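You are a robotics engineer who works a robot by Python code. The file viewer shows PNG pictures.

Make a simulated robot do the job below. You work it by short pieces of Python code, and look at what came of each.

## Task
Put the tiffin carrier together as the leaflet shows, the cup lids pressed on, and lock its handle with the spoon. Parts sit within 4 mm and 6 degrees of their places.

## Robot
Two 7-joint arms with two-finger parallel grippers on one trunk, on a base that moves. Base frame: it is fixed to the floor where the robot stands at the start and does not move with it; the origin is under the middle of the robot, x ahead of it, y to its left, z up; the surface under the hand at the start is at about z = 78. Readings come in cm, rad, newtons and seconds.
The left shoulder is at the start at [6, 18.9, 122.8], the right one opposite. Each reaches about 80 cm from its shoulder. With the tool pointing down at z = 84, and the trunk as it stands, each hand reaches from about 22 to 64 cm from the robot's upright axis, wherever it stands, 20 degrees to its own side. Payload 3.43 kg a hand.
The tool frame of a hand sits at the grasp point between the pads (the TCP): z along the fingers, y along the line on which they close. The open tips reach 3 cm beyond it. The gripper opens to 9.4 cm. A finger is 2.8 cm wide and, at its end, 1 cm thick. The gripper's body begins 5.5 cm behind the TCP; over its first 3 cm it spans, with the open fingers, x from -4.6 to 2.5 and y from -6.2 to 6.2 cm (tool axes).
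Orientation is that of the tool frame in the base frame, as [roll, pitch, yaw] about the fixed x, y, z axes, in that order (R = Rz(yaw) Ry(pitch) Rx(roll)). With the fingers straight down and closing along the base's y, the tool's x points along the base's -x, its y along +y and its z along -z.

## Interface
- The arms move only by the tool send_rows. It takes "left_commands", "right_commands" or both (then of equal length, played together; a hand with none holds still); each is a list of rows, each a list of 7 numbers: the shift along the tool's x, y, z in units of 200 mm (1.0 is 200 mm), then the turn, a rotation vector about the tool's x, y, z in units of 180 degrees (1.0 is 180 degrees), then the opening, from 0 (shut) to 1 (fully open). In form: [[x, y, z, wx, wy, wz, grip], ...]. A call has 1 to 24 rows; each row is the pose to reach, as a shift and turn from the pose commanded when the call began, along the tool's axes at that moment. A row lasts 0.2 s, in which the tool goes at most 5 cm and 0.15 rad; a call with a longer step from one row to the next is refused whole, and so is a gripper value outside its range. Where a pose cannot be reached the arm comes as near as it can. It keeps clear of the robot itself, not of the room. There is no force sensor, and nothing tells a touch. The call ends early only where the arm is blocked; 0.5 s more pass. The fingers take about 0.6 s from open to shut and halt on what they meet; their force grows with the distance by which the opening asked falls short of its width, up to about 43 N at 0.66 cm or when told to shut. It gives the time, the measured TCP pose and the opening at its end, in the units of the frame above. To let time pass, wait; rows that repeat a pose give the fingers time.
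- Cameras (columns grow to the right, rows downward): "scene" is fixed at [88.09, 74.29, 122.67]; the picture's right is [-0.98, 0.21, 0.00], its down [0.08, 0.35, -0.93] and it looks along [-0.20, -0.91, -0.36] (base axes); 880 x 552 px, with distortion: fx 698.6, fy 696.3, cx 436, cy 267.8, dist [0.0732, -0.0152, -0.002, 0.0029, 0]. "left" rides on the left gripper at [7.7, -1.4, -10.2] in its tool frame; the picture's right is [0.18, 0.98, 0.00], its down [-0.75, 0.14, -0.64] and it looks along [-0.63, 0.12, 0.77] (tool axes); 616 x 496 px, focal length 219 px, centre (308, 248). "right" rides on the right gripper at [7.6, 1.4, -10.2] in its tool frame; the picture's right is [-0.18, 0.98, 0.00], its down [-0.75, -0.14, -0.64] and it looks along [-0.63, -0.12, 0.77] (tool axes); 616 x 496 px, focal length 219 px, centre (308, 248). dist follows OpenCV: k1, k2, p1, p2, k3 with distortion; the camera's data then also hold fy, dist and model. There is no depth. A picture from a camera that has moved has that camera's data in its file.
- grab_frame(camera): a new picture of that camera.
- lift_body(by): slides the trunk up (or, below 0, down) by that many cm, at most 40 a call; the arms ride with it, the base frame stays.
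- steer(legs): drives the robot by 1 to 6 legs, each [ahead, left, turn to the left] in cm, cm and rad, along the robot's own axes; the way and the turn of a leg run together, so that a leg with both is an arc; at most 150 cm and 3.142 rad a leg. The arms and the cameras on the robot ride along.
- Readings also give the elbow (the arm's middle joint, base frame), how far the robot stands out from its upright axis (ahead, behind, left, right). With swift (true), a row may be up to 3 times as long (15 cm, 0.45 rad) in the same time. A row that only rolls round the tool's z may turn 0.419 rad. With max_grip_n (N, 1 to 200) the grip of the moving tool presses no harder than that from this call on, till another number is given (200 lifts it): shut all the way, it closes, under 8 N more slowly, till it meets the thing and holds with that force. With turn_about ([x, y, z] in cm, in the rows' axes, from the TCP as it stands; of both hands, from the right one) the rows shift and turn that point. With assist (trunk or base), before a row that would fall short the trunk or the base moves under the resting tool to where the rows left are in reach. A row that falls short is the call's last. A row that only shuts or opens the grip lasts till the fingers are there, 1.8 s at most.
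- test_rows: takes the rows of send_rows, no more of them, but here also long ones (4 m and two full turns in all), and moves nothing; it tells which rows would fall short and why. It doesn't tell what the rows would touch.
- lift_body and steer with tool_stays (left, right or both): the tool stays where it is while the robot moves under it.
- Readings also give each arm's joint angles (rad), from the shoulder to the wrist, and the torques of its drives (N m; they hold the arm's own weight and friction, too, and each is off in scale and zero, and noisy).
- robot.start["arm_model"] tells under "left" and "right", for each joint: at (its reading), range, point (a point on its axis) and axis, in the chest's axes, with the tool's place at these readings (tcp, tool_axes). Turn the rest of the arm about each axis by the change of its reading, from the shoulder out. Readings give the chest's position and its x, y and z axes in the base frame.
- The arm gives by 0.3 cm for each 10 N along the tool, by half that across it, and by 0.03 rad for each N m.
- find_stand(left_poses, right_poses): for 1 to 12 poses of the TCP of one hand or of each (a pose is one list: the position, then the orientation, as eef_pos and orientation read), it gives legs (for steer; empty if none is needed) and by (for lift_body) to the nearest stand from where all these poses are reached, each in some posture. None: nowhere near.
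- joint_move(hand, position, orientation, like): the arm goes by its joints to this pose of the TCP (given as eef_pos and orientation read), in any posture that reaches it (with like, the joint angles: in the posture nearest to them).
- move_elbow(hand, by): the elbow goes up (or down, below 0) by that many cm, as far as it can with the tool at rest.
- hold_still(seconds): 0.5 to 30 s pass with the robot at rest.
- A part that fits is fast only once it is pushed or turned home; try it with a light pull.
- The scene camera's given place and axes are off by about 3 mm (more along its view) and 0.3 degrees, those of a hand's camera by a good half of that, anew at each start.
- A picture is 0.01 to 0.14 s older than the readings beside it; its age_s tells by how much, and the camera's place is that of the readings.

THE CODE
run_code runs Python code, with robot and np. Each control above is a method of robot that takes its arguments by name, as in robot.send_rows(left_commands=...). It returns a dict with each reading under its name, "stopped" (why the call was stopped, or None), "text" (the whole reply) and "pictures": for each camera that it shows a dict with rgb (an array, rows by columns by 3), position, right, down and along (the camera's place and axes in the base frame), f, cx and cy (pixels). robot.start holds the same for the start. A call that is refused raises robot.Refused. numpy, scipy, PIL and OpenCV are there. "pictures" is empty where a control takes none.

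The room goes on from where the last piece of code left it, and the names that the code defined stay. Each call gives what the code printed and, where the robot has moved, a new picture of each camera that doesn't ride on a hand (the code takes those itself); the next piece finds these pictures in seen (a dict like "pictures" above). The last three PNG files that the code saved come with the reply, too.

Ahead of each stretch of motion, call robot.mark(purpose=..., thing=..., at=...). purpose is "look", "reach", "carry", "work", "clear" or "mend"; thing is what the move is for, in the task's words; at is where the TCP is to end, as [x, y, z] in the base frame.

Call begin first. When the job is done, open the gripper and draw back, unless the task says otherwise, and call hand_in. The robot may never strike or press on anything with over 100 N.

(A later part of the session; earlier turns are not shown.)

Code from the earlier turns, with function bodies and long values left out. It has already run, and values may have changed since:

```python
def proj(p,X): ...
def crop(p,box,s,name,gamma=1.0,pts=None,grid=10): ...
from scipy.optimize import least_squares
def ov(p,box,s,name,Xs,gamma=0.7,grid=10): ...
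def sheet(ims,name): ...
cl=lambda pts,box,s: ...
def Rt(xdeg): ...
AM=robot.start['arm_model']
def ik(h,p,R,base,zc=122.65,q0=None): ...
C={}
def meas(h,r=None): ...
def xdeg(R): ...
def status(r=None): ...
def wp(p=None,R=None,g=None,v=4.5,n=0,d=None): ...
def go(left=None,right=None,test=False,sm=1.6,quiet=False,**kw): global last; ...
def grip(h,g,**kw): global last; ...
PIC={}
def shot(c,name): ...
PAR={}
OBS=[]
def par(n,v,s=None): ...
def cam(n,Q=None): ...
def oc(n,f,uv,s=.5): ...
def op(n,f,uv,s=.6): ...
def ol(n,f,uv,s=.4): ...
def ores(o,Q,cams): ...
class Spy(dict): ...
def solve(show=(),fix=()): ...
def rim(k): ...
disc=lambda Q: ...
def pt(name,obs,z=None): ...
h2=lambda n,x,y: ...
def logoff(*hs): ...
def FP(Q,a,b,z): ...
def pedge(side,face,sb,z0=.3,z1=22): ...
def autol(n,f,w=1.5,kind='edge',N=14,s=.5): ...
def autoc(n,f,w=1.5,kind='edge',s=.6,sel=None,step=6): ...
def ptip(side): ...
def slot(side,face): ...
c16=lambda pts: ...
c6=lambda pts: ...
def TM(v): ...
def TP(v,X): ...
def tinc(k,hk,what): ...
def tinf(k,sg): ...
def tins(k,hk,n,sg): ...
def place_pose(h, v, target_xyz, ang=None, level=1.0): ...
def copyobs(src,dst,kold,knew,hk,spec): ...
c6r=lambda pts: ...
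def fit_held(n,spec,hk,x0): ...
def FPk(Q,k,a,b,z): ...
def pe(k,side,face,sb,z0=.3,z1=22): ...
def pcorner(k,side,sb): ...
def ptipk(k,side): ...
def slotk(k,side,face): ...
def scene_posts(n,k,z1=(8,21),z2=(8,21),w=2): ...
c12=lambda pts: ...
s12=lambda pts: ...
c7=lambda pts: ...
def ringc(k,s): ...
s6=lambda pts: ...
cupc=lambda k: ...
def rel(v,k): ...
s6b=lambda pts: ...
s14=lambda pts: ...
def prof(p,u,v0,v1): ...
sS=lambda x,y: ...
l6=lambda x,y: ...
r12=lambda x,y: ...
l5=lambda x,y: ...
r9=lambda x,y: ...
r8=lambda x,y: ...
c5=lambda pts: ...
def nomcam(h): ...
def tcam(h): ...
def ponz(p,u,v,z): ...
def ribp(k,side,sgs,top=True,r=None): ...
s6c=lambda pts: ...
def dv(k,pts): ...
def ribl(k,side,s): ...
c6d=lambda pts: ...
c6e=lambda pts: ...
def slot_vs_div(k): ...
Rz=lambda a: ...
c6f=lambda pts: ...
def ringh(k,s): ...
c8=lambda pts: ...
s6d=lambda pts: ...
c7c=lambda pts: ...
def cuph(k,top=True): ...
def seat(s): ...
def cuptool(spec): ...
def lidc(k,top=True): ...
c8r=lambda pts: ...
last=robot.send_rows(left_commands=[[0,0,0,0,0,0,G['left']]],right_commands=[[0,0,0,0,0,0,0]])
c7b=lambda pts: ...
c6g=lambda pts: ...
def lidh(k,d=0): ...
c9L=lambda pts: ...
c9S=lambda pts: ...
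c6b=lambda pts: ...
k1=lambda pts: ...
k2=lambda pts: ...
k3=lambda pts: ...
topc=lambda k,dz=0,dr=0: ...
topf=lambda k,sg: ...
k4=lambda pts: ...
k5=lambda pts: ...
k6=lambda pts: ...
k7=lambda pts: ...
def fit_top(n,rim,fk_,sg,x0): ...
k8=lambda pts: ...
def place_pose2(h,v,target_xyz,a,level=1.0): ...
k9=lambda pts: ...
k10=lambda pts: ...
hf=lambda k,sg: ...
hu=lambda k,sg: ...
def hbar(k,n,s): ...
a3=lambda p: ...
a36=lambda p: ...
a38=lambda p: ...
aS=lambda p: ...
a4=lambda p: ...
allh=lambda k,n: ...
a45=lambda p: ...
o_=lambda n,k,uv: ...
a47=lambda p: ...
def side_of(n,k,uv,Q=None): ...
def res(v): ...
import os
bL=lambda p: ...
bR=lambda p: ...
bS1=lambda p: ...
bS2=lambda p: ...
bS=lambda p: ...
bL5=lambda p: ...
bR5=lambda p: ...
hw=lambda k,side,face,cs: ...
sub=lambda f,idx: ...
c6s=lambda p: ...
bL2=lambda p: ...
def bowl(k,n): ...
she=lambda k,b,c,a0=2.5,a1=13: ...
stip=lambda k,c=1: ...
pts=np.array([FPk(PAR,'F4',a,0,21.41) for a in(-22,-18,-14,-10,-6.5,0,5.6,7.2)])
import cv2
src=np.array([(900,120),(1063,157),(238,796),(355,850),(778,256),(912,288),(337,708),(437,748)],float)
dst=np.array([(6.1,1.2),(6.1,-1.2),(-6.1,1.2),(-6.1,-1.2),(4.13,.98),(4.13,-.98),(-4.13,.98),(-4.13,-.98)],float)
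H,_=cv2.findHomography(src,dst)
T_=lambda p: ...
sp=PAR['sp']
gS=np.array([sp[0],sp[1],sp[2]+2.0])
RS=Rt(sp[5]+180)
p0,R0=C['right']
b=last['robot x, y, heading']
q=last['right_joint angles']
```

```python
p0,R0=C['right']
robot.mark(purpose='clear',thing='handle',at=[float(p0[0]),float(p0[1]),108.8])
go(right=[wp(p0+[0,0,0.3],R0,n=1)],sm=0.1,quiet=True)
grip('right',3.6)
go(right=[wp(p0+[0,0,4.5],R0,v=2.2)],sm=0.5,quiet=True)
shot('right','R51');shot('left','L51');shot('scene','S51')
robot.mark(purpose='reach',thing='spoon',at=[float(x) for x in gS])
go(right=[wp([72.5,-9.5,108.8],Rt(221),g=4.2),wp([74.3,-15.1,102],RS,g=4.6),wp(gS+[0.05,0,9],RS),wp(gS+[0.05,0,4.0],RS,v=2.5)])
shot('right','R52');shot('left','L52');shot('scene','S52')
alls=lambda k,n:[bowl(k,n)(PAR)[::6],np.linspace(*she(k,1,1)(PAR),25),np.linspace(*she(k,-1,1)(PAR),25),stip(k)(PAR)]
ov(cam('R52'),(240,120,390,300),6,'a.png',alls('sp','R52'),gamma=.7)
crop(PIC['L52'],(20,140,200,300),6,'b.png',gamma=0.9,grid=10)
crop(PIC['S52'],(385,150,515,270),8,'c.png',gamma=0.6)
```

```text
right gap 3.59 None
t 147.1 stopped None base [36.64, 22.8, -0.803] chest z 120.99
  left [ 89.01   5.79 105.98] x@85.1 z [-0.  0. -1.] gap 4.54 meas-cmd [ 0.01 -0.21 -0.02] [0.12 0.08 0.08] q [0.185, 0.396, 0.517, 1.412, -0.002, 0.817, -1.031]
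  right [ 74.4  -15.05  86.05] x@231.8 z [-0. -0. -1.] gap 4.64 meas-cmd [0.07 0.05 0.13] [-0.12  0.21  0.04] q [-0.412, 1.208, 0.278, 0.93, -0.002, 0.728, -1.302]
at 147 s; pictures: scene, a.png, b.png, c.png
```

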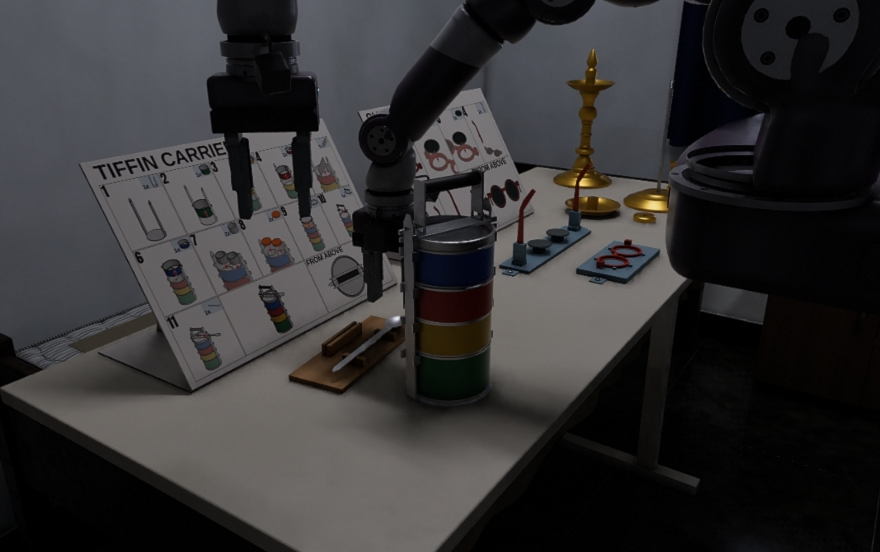

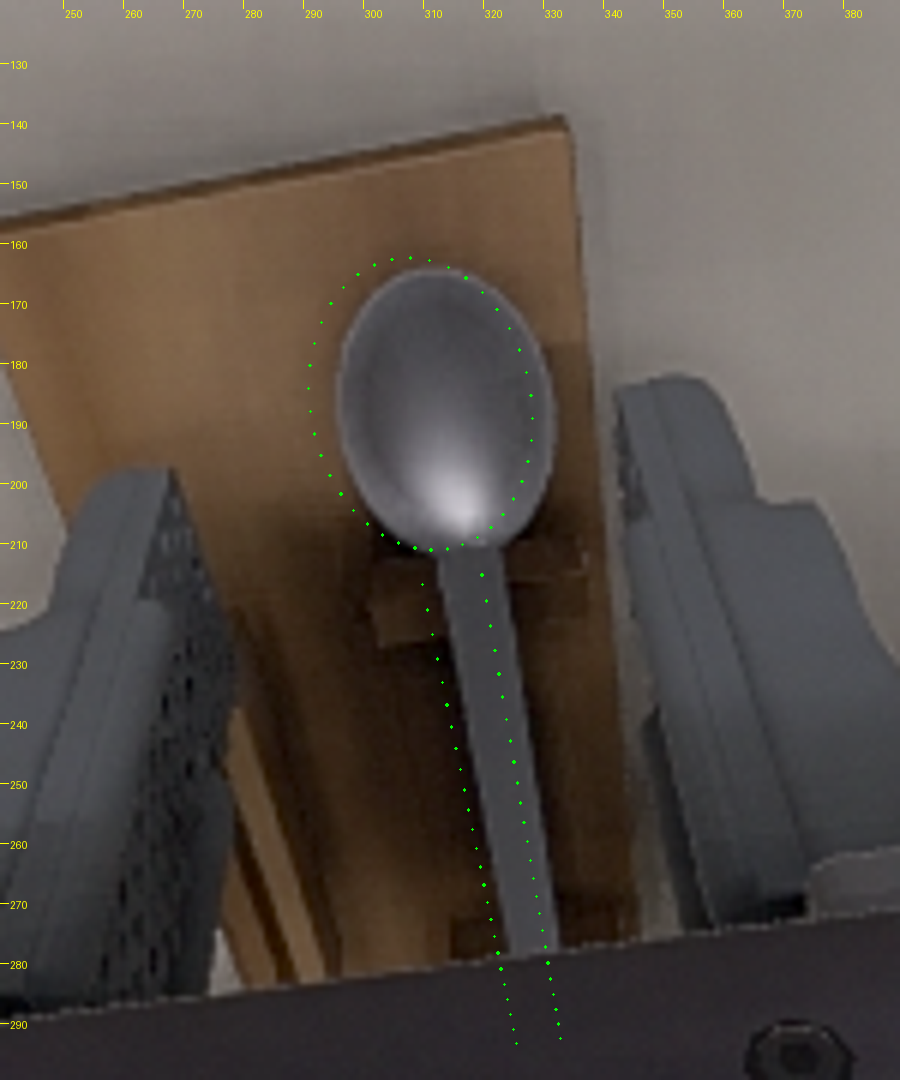

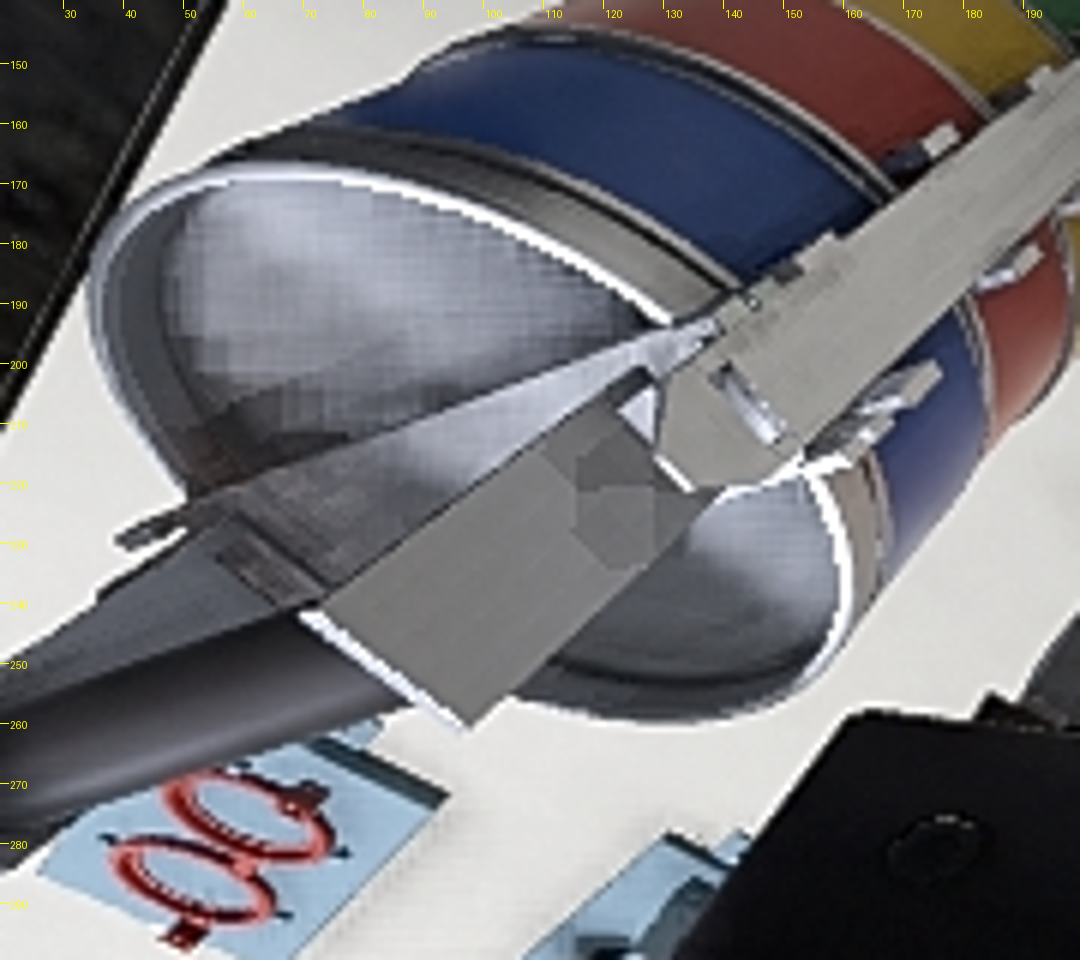

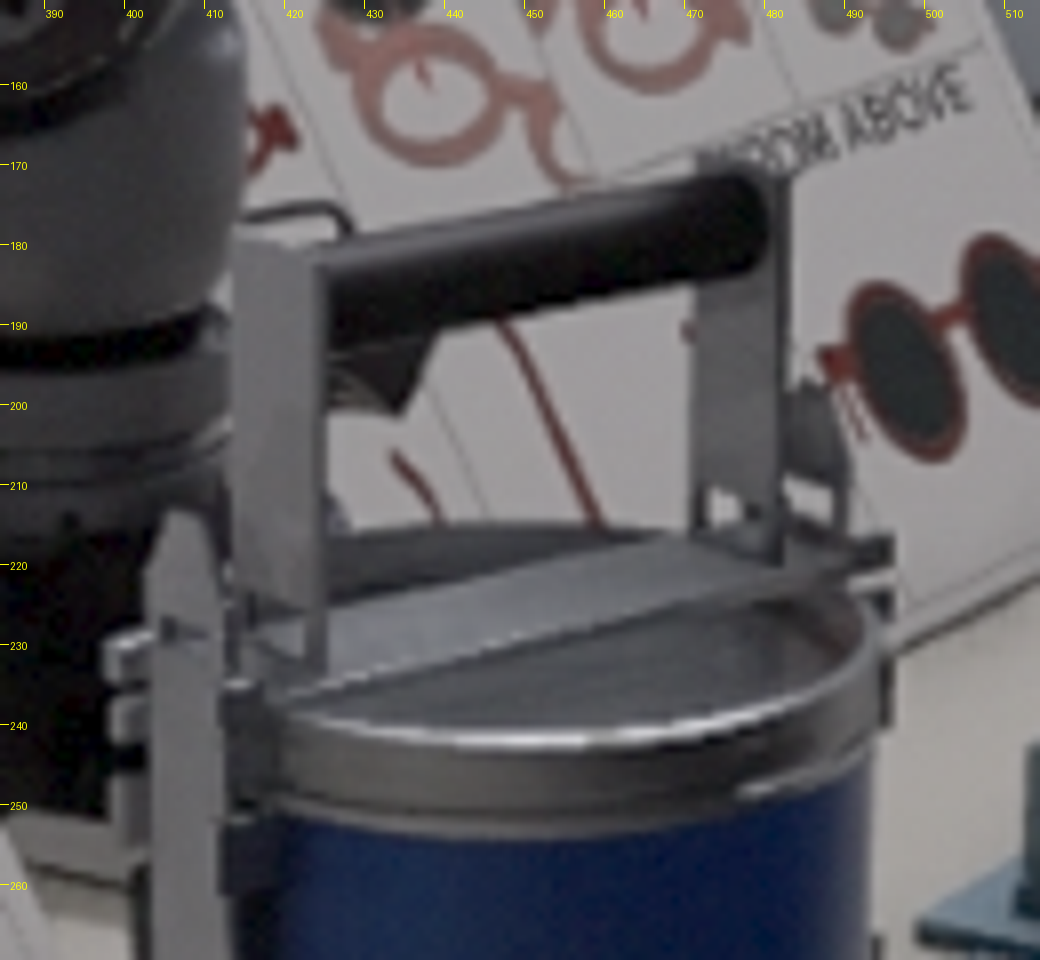

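```python
c52=lambda p:cl(p,(240,120),6)
oc('R52',bowl('sp','R52'),c52([(336,395),(346,335),(385,283),(435,266),(490,284),(535,340),(556,420),(546,490),(520,530),(400,538),(358,480)]),.4)
ol('R52',she('sp',-1,1),c52([(440,570),(475,760),(508,945)]),.4); ol('R52',she('sp',1,1),c52([(503,560),(531,750),(559,940)]),.4)
oc('R47',bowl('sp','R47'),cl([(220,335),(240,250),(300,195),(370,178),(450,198),(510,260),(533,345),(510,425),(310,475),(250,415)],(355,215),14),.4)
ol('R47',she('sp',-1,1),cl([(398,520),(490,770)],(355,215),14),.5); ol('R47',she('sp',1,1),cl([(490,505),(583,762)],(355,215),14),.5)
c14=lambda p:cl(p,(200,0),3.5)
ol('L14',she('sp',1,1),c14([(103,130),(114,500),(129,840)]),.6); ol('L14',she('sp',-1,1),c14([(171,130),(170,500),(166,840)]),.6)
op('L14',stip('sp',1),c14([(134,27)]),.7)
solve(show=['sp','sdim','nR52','nL14','nR47'])
pm,Rm=meas('right'); print('bowl in tool',Rm.T@(PAR['sp'][:3]-pm), PAR['sp'][5]+180-xdeg(Rm))
ov(cam('R52'),(240,120,390,300),6,'a.png',alls('sp','R52'),gamma=.7)
ov(cam('S52'),(320,300,420,385),10,'c.png',alls('sp','S52'),gamma=.65)
ov(cam('R13'),(40,0,200,220),5,'b.png',alls('sp','R13'),gamma=.7)
```

```text
sp [ 74.21 -14.98  80.02   0.    -0.    51.49] +- [0.04 0.05 0.13 0.01 0.01 0.14]
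sdim [ 2.03  1.42  0.3   0.45  0.1  15.74  0.05] +- [0.02 0.01 0.08 0.01 0.03 0.09 0.04]
nR52 [-0.16 -0.03 -0.01 -0.02  0.03  0.04] +- [0.06 0.05 0.07 0.1  0.1  0.1 ]
nL14 [ 0.02  0.01  0.02  0.01  0.   -0.01] +- [0.05 0.08 0.08 0.1  0.09 0.1 ]
nR47 [-0.13  0.12  0.04  0.08  0.08 -0.  ] +- [0.08 0.07 0.08 0.11 0.11 0.1 ]
  bad 18 R0 c [ 0.4 -2.5 -3.3 -2.2 -0.5]
  bad 98 R8 c [ 2.2 -0.3 -1.1 -0.9 -0.4  1.   1.2  0.3 -0.1  0.1  0.3  0.3  2.7]
  bad 123 R12 c [-3.2  0.   0.7  0.4 -0.2  0.3  0.6  0.8]
  bad 219 L20 p [2.4 2.5 2.6 3.3]
  bad 298 R38 c [-0.1 -0.  -0.3  0.4  0.3 -0.1 -0.2 -0.   0.1 -0.4 -0.4 -3. ]
bowl in tool [0.04 0.19 6.03] -0.33526767497755827
at 147 s; pictures: a.png, c.png, b.png
```

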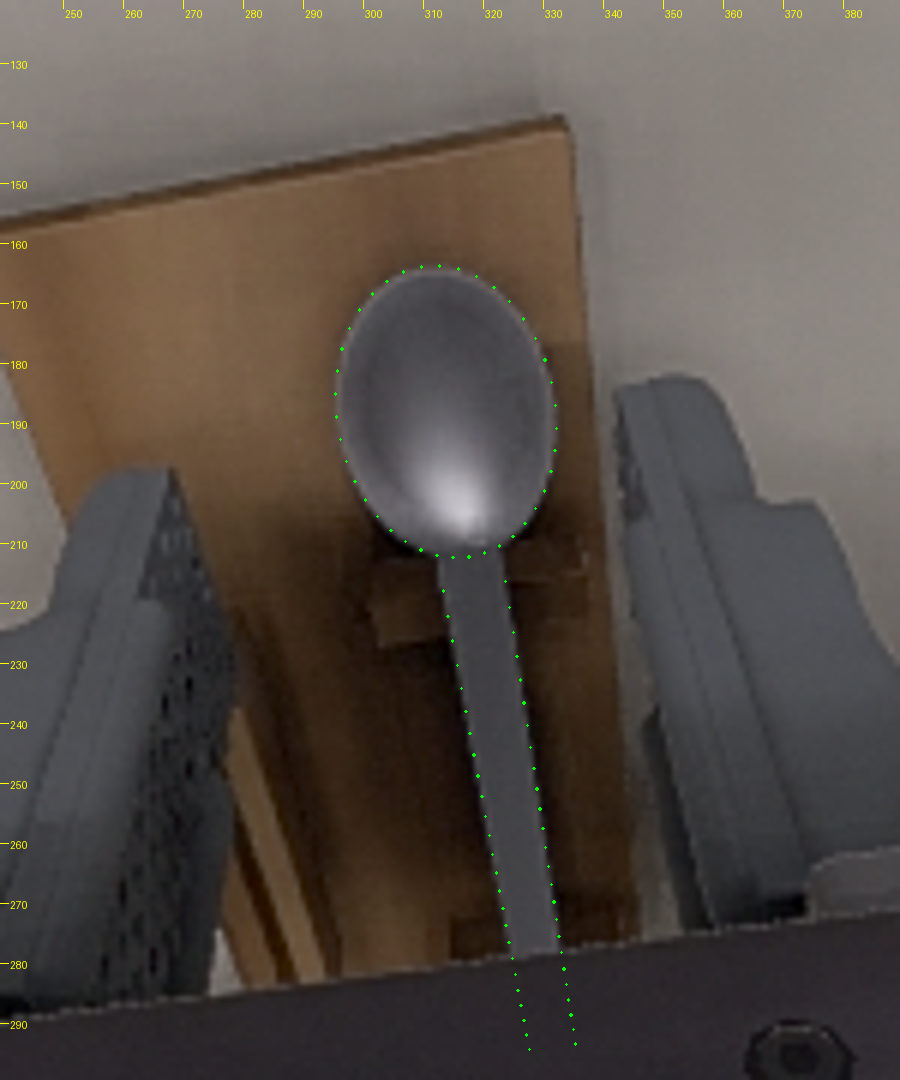

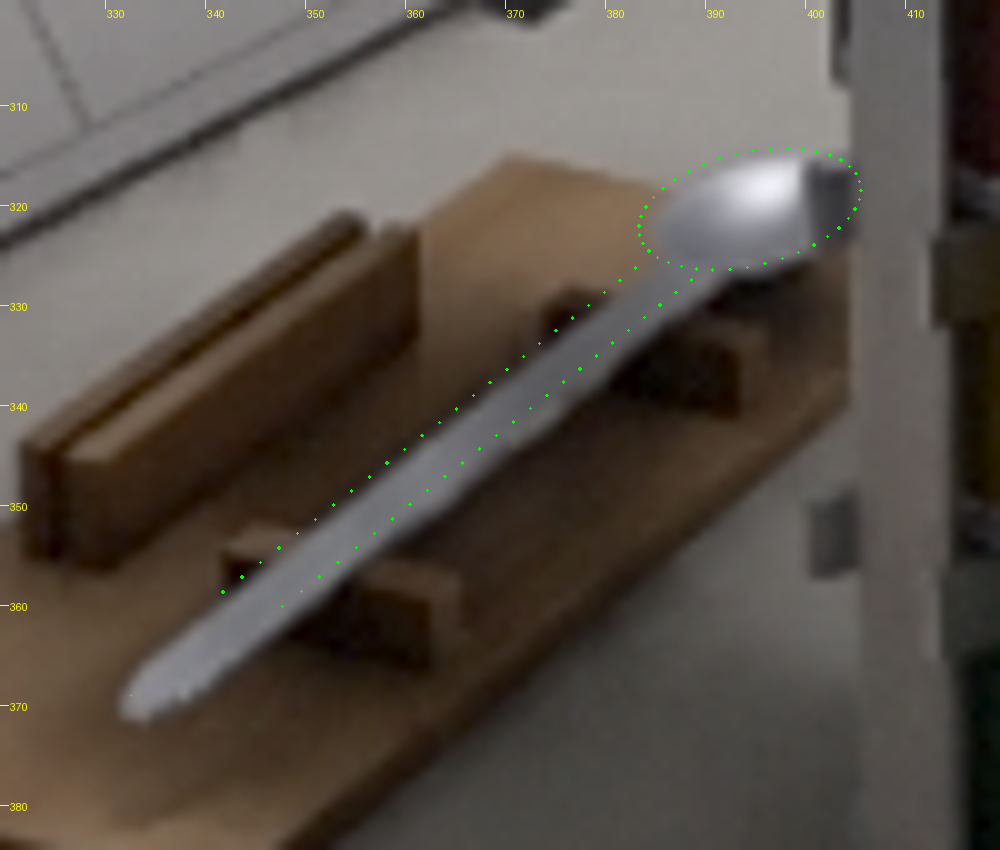

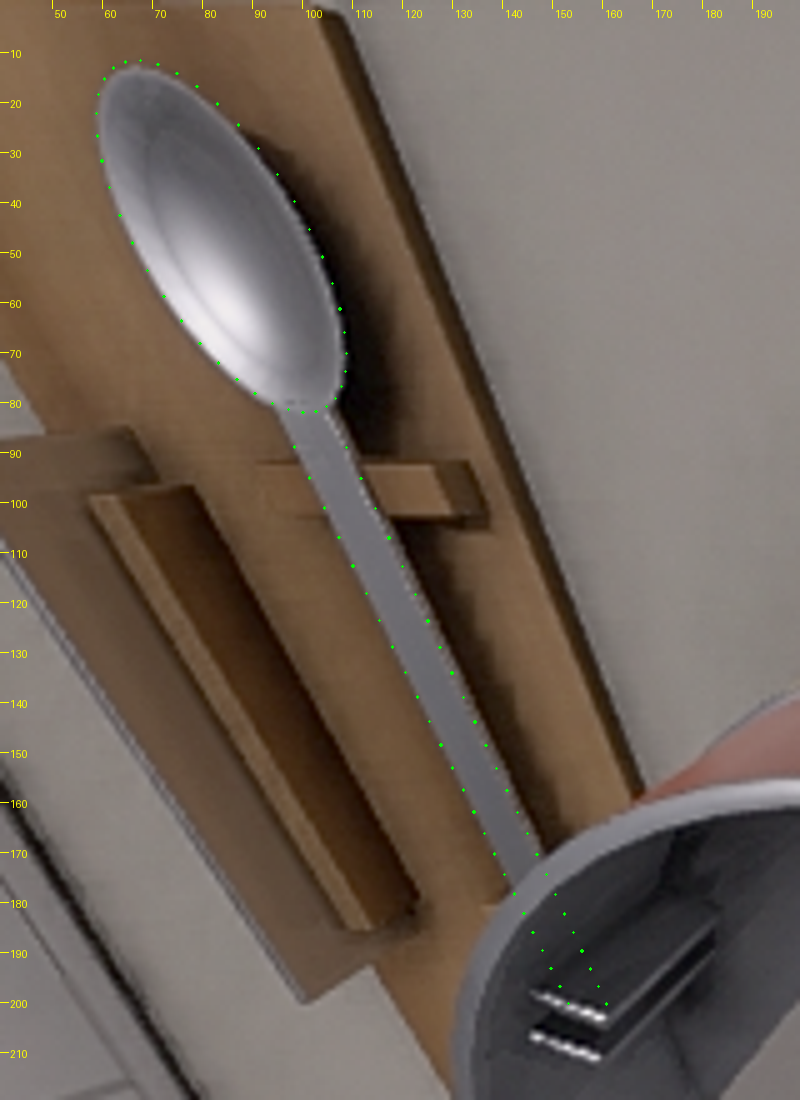

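```python
par('sp2',PAR['sp'].copy(),[50,50,50,.01,.01,100])
def remap(f,old,new): return lambda Q:f(_Map(Q,old,new))
class _Map:
    def __init__(s,Q,o,n): s.Q,s.o,s.n=Q,o,n
    def __getitem__(s,k): return s.Q[s.n if k==s.o else k]
cnt=0
for j,o in enumerate(OBS):
    if o[0] in('R52','R47','L21'):
        s=Spy(PAR); s.used=set(); o[2](s)
        if 'sp' in s.used: OBS[j]=(o[0],o[1],remap(o[2],'sp','sp2'),o[3],o[4]); cnt+=1
cS=lambda p:cl(p,(320,300),10)
oc('S52',bowl('sp2','S52'),cS([(655,228),(680,185),(730,163),(790,153),(845,165),(790,262),(740,279)]),.5)
ol('S52',she('sp2',-1,1),cS([(630,285),(450,418),(230,590)]),.5); ol('S52',she('sp2',1,-1),cS([(680,308),(500,452),(270,635)]),.5)
op('S52',stip('sp2',0),cS([(135,705)]),.6)
solve(show=['sp','sp2','sdim','nR52','nR47'])
pm,Rm=meas('right'); print(cnt,'bowl in tool',Rm.T@(PAR['sp2'][:3]-pm), PAR['sp2'][5]+180-xdeg(Rm))
```

```text
sp [ 74.27 -15.08  79.98  -0.     0.    51.79] +- [0.04 0.06 0.13 0.01 0.01 0.17]
sp2 [ 74.1  -14.84  80.03   0.    -0.    51.2 ] +- [0.05 0.06 0.13 0.01 0.01 0.17]
sdim [ 2.03  1.42  0.33  0.45  0.09 15.78  0.01] +- [0.02 0.01 0.06 0.01 0.02 0.08 0.03]
nR52 [-0.01 -0.03 -0.01 -0.01  0.04 -0.03] +- [0.05 0.06 0.07 0.1  0.1  0.1 ]
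nR47 [-0.02  0.08  0.01  0.06  0.02 -0.01] +- [0.06 0.07 0.08 0.1  0.09 0.1 ]
  bad 18 R0 c [ 0.4 -2.4 -3.3 -2.2 -0.5]
  bad 98 R8 c [ 2.2 -0.3 -1.1 -0.9 -0.4  1.   1.2  0.3 -0.1  0.1  0.3  0.3  2.7]
  bad 123 R12 c [-3.2  0.   0.7  0.4 -0.2  0.3  0.6  0.8]
  bad 219 L20 p [2.5 2.6 2.6 3.3]
  bad 298 R38 c [-0.1  0.  -0.3  0.4  0.3 -0.1 -0.2 -0.   0.1 -0.4 -0.4 -3. ]
7 bowl in tool [-0.    0.35  6.02] -0.6279132820785094
at 147 s; pictures: none, as the robot has not moved
```

```python
p0,R0=C['right']; gc=p0+R0[:,1]*0.35; gc[2]=82.0; RS=Rz(-0.63)@R0
robot.mark(purpose='reach',thing='spoon',at=[float(x) for x in gc])
go(right=[wp(gc+[0,0,1.5],RS,g=4.0,v=2),wp(gc,RS,g=3.7,v=1.2)],sm=0.8)
shot('right','R53');shot('scene','S53')
grip('right',0,max_grip_n=30)
shot('right','R54');shot('scene','S54')
sheet([ov(cam(n),(260,160,360,300),6,'x.png',alls('sp2',n),gamma=.7) for n in('R53','R54')],'a.png')
sheet([ov(cam(n),(320,300,410,385),7,'x.png',alls('sp2',n),gamma=.65) for n in('S53','S54')],'c.png'); os.remove('x.png')
status()
```

```text
t 148.6 stopped None base [36.64, 22.8, -0.803] chest z 120.99
  left [ 89.02   5.8  105.97] x@85.1 z [-0.  0. -1.] gap 4.54 meas-cmd [ 0.02 -0.2  -0.03] [0.12 0.08 0.08] q [0.185, 0.396, 0.517, 1.412, -0.002, 0.817, -1.031]
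  right [ 74.01 -14.76  81.99] x@231.5 z [-0. -0. -1.] gap 3.71 meas-cmd [-0.04  0.13 -0.01] [-0.02  0.06  0.33] q [-0.414, 1.319, 0.271, 0.859, -0.002, 0.693, -1.29]
right gap 2.63 None
t 149.3 stopped None base [36.64, 22.8, -0.803] chest z 120.99
  left [ 89.     5.8  105.98] x@85.1 z [-0.  0. -1.] gap 4.54 meas-cmd [ 0.   -0.2  -0.02] [0.12 0.08 0.08] q [0.185, 0.396, 0.517, 1.412, -0.002, 0.817, -1.031]
  right [ 74.04 -14.75  81.99] x@231.5 z [ 0. -0. -1.] gap 2.63 meas-cmd [-0.01  0.14 -0.01] [-0.18 -0.04  0.38] q [-0.415, 1.316, 0.274, 0.862, -0.002, 0.684, -1.29]
at 149 s; pictures: scene, a.png, c.png
```

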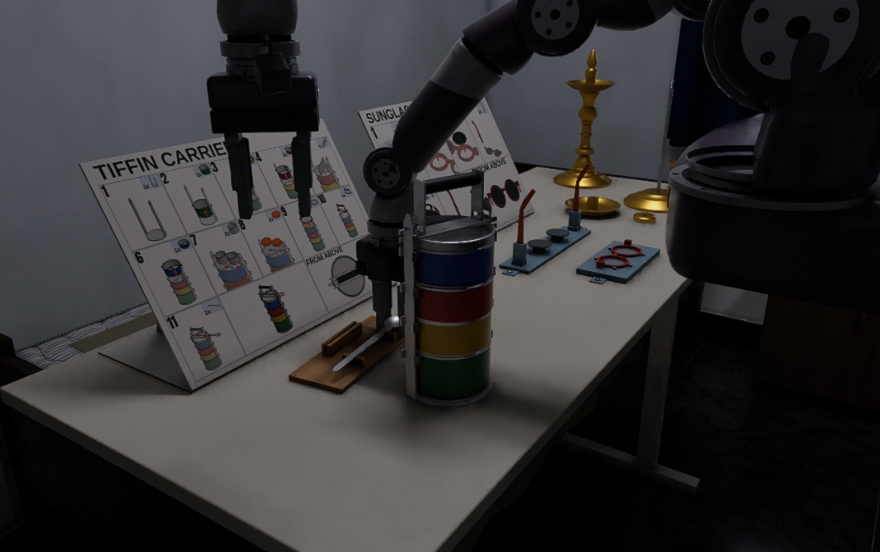

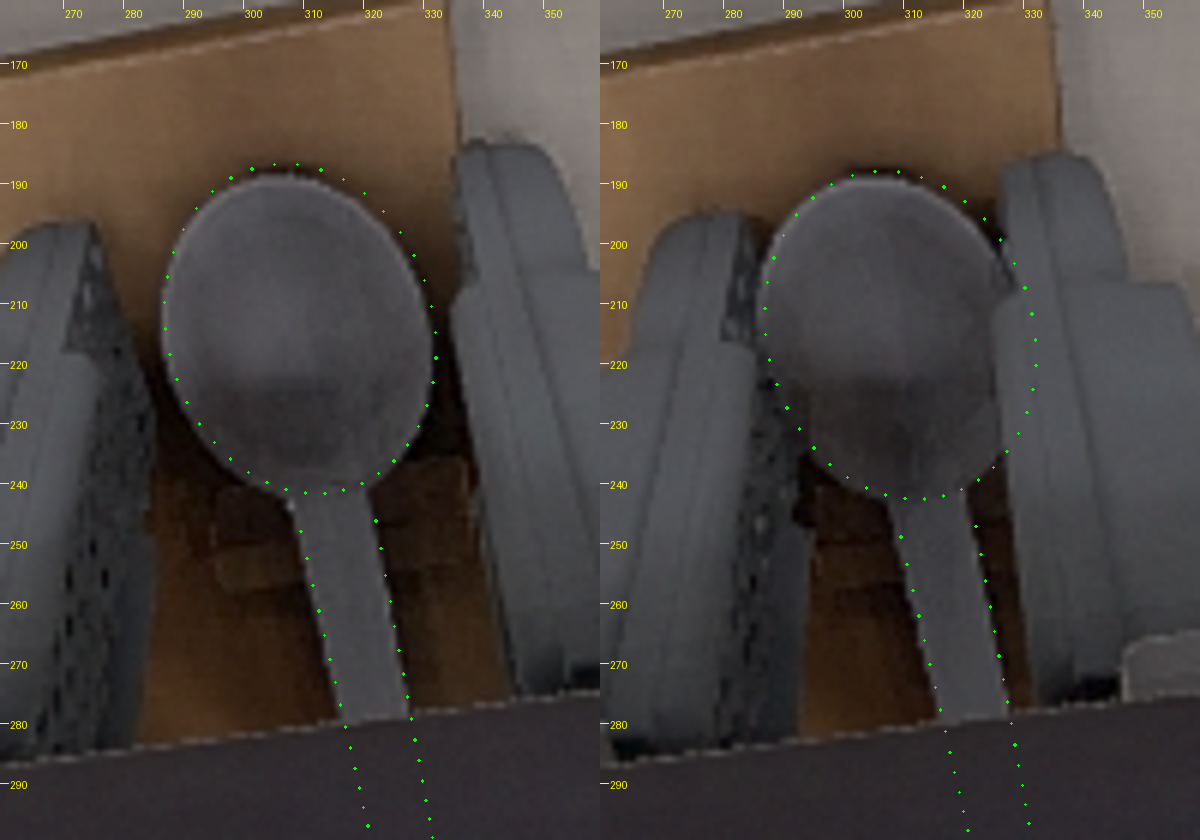

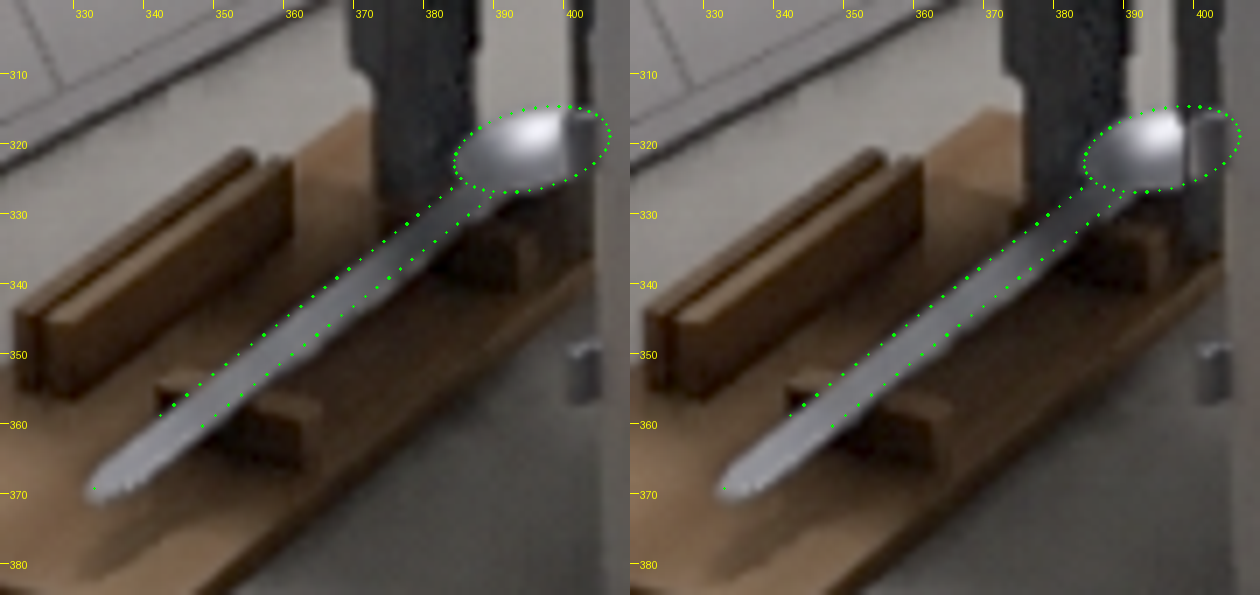

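```python
robot.mark(purpose='carry',thing='spoon',at=[49.3,-9.3,101.3])
go(right=[wp(gc+[0,0,1.0],RS,v=.8),wp(gc+[0,0,4.0],RS,v=2)],sm=0.8)
shot('right','R55');shot('scene','S55');shot('left','L55')
P2=dict(PAR); v=PAR['sp2'].copy(); pm,Rm=meas('right'); v[:3]+=pm-np.array([74.04,-14.75,81.99]); PAR['sp55']=v
ov(cam('R55'),(260,160,360,300),6,'a.png',alls('sp55','R55'),gamma=.7)
ov(cam('S55'),(320,265,410,360),10,'c.png',alls('sp55','S55'),gamma=.65)
ov(cam('L55'),(190,150,310,270),8,'b.png',alls('sp55','L55'),gamma=.9)
del PAR['sp55']
```

```text
t 150.5 stopped None base [36.64, 22.8, -0.803] chest z 120.99
  left [ 89.     5.81 105.98] x@85.1 z [-0.  0. -1.] gap 4.54 meas-cmd [ 0.   -0.19 -0.02] [0.12 0.08 0.08] q [0.185, 0.396, 0.517, 1.412, -0.002, 0.817, -1.031]
  right [ 73.98 -14.91  85.93] x@231.5 z [ 0. -0. -1.] gap 2.63 meas-cmd [-0.07 -0.02 -0.07] [-0.18 -0.04  0.38] q [-0.412, 1.185, 0.297, 0.953, -0.002, 0.7, -1.292]
at 150 s; pictures: scene, a.png, c.png, b.png
```

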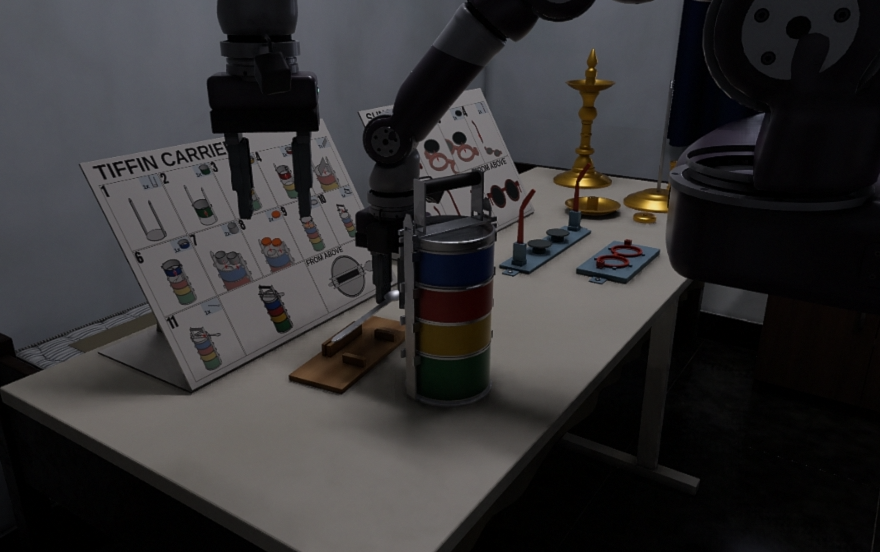

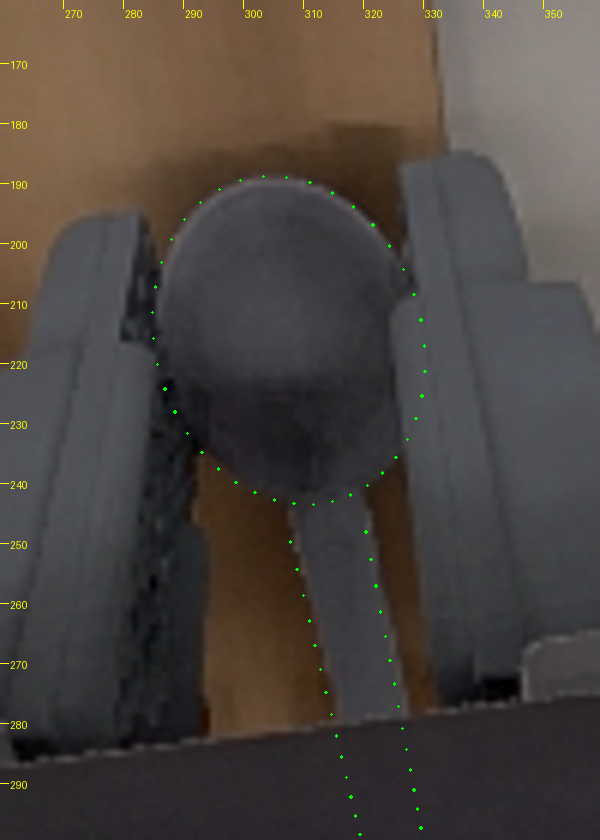

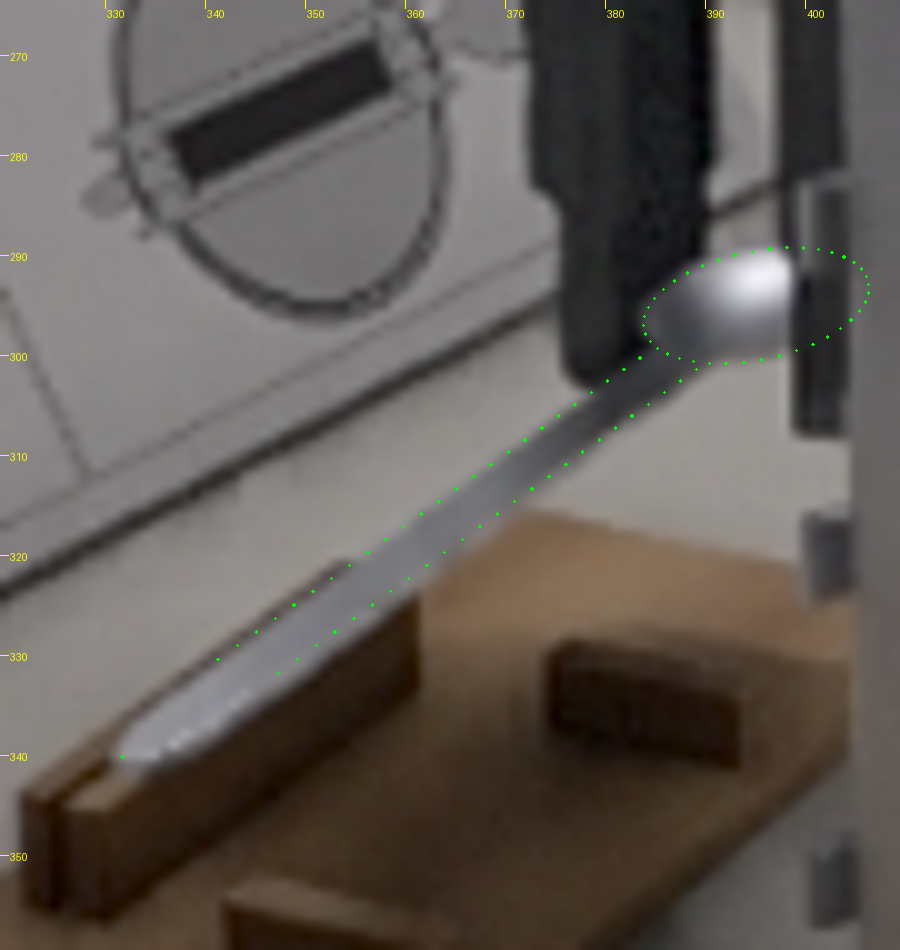

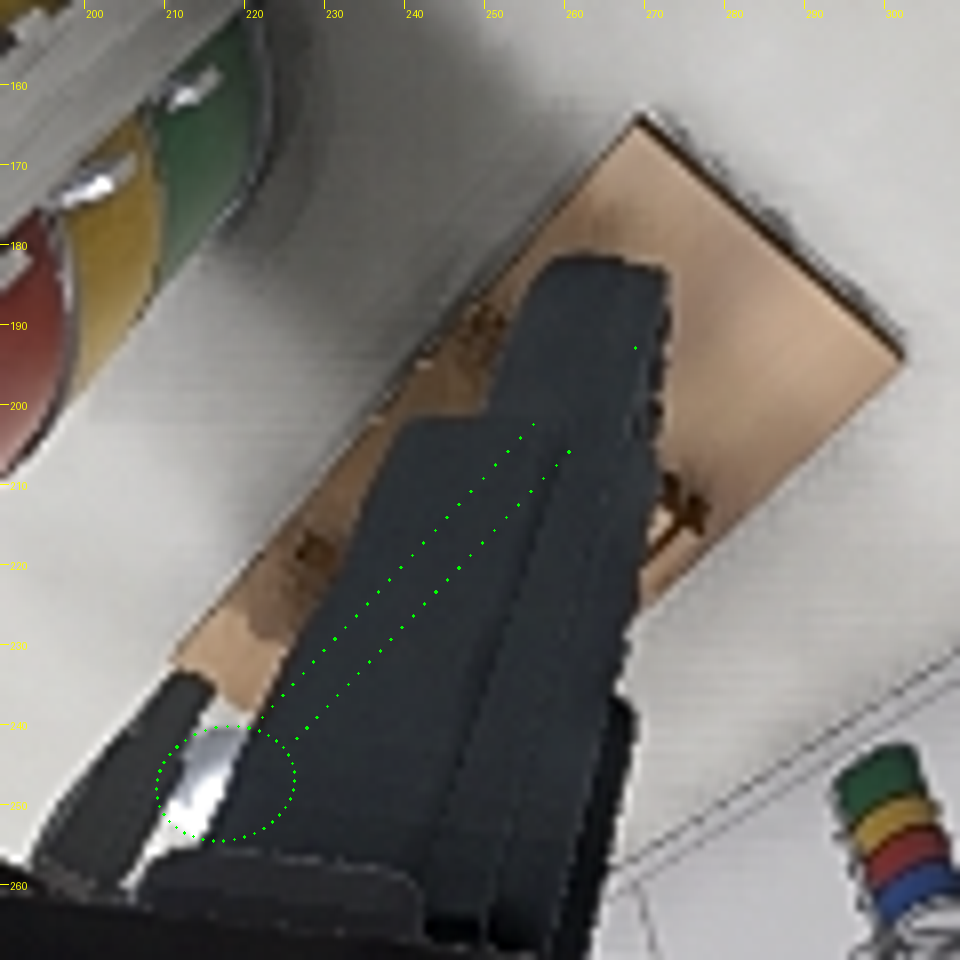

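```python
c55=lambda p:cl(p,(260,160),6)
ob_b=c55([(160,300),(172,240),(215,194),(270,177),(325,186),(372,222),(205,455),(250,488),(390,462)]); ob_l=c55([(293,515),(316,620),(338,712)]); ob_r=c55([(369,500),(389,610),(407,708)])
def fit_inhand(n,ob_b,ob_l,ob_r,zt=1.97):
    p=cam(n); Q=dict(PAR); pm,Rm=meas('right',PIC[n]['r'])
    def mk(x): o=pm+Rm@np.array([x[0],x[1],zt]); return np.r_[o,0,0,xdeg(Rm)-180+x[2]]
    def res(x):
        Q['v']=mk(x); c={n:p}
        return np.r_[ores((n,'c',bowl('v',n),np.array(ob_b),.4),Q,c),ores((n,'l',she('v',-1,1),np.array(ob_l),.3),Q,c),ores((n,'l',she('v',1,1),np.array(ob_r),.3),Q,c)]
    r=least_squares(res,[0,0,0],diff_step=1e-3,x_scale=[.1,.1,.5]); print('in hand',r.x.round(3),abs(r.fun).max().round(1)); return r.x
xh=fit_inhand('R55',ob_b,ob_l,ob_r)
L=PAR['sdim'][5]; F=PAR['F4']
dirT=np.array([-np.cos(np.radians(xh[2])),np.sin(np.radians(xh[2])),0]); bowlT=np.array([xh[0],xh[1],1.97]); tipT=bowlT+L*dirT
pm,Rm=meas('right'); print('tip now',pm+Rm@tipT,'ang',np.degrees(np.arctan2(*(Rm@dirT)[[1,0]])),'sp2 ang',PAR['sp2'][5])
def hand_for(tip,ang): R=Rt(ang+180-xh[2]); return np.array(tip)-R@tipT,R
zs=PAR['zt'][0]+PAR['post'][6]
tipP=lambda a,b=0,dz=0:FPk(PAR,'F4',a,b,PAR['post'][6]+dz)
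W_=[hand_for([77,-10,92],45),hand_for([66,-10.5,98.3],31),hand_for(tipP(-9.6,-0.8),F[2]+.5),hand_for(tipP(-8.4),F[2]),hand_for(tipP(-6.9),F[2])]
path=[wp(*W_[0],v=3.5),wp(*W_[1],v=3.5),wp(*W_[2],v=2.5),wp(*W_[3],v=1.0),wp(*W_[4],v=.8)]
print([w[0].round(1).tolist() for w in W_]); go(right=path,test=True)
```

```text
in hand [ 0.03 -0.06  0.37] 2.1
tip now [83.74 -2.55 83.93] ang 51.91450824969538 sp2 ang 51.20142794715634
[[65.8, -21.1, 94.0], [52.5, -18.6, 100.3], [47.3, -11.2, 101.3], [48.0, -9.9, 101.3], [49.4, -9.3, 101.3]]
17 rows: every row is in reach
at 150 s; pictures: scene
```

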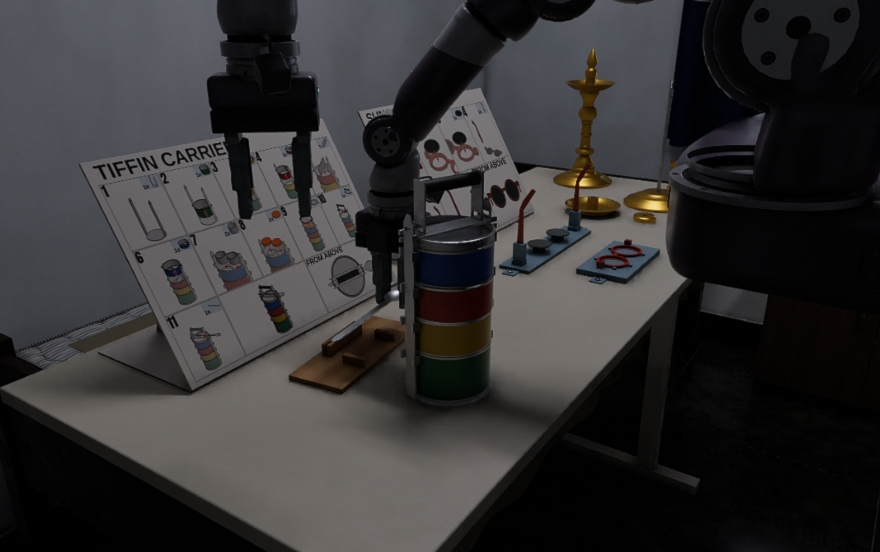

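```python
xh=np.array([0.03,-0.05,0.1]); dirT=np.array([-np.cos(np.radians(xh[2])),np.sin(np.radians(xh[2])),0]); bowlT=np.array([xh[0],xh[1],1.97]); tipT=bowlT+L*dirT
W_=[hand_for([77,-10,92],45),hand_for([66,-10.5,98.3],31),hand_for(tipP(-9.8,-0.8),F[2]+.5),hand_for(tipP(-8.6),F[2]),hand_for(tipP(-7.1),F[2])]
path=[wp(*W_[0],v=3.5),wp(*W_[1],v=3.5),wp(*W_[2],v=2.5),wp(*W_[3],v=1.0),wp(*W_[4],v=.8)]
robot.mark(purpose='carry',thing='spoon',at=[float(x) for x in W_[4][0]])
go(right=path)
shot('right','R56');shot('scene','S56');shot('left','L56')
def held_sp(n):
    pm,Rm=meas('right',PIC[n]['r']); d=Rm@dirT; up=-Rm[:,2]; ax=np.cross([0,0,1],up)
    return np.r_[pm+Rm@bowlT,np.degrees(ax[:2]),np.degrees(np.arctan2(d[1],d[0]))]
par('s56',held_sp('R56'))
posts=lambda k:[np.array(slotk(k,s,f)(PAR)) for s in(1,-1) for f in(0,1)]
ov(cam('R56'),(250,160,380,300),7,'a.png',alls('s56','R56')+[np.linspace(*pe('F4',-1,1,s)(PAR),30) for s in(1,-1)],gamma=.7)
ov(cam('S56'),(470,165,610,240),8,'c.png',alls('s56','S56')+posts('F4'),gamma=.6)
crop(PIC['L56'],(0,200,110,300),9,'b.png',gamma=.9)
```

```text
t 154.1 stopped None base [36.64, 22.8, -0.803] chest z 121.56
  left [ 88.97   5.76 105.99] x@85.1 z [-0.  0. -1.] gap 4.54 meas-cmd [-0.03 -0.24 -0.01] [0.12 0.08 0.08] q [0.183, 0.407, 0.522, 1.407, -0.002, 0.808, -1.03]
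  right [ 49.11  -9.37 101.22] x@204.5 z [ 0.  0. -1.] gap 2.57 meas-cmd [-0.11 -0.01 -0.04] [ 0.23 -0.02  0.15] q [-0.239, 0.099, 0.653, 2.079, 0.005, 0.312, -1.0]
at 154 s; pictures: scene, a.png, c.png, b.png
```

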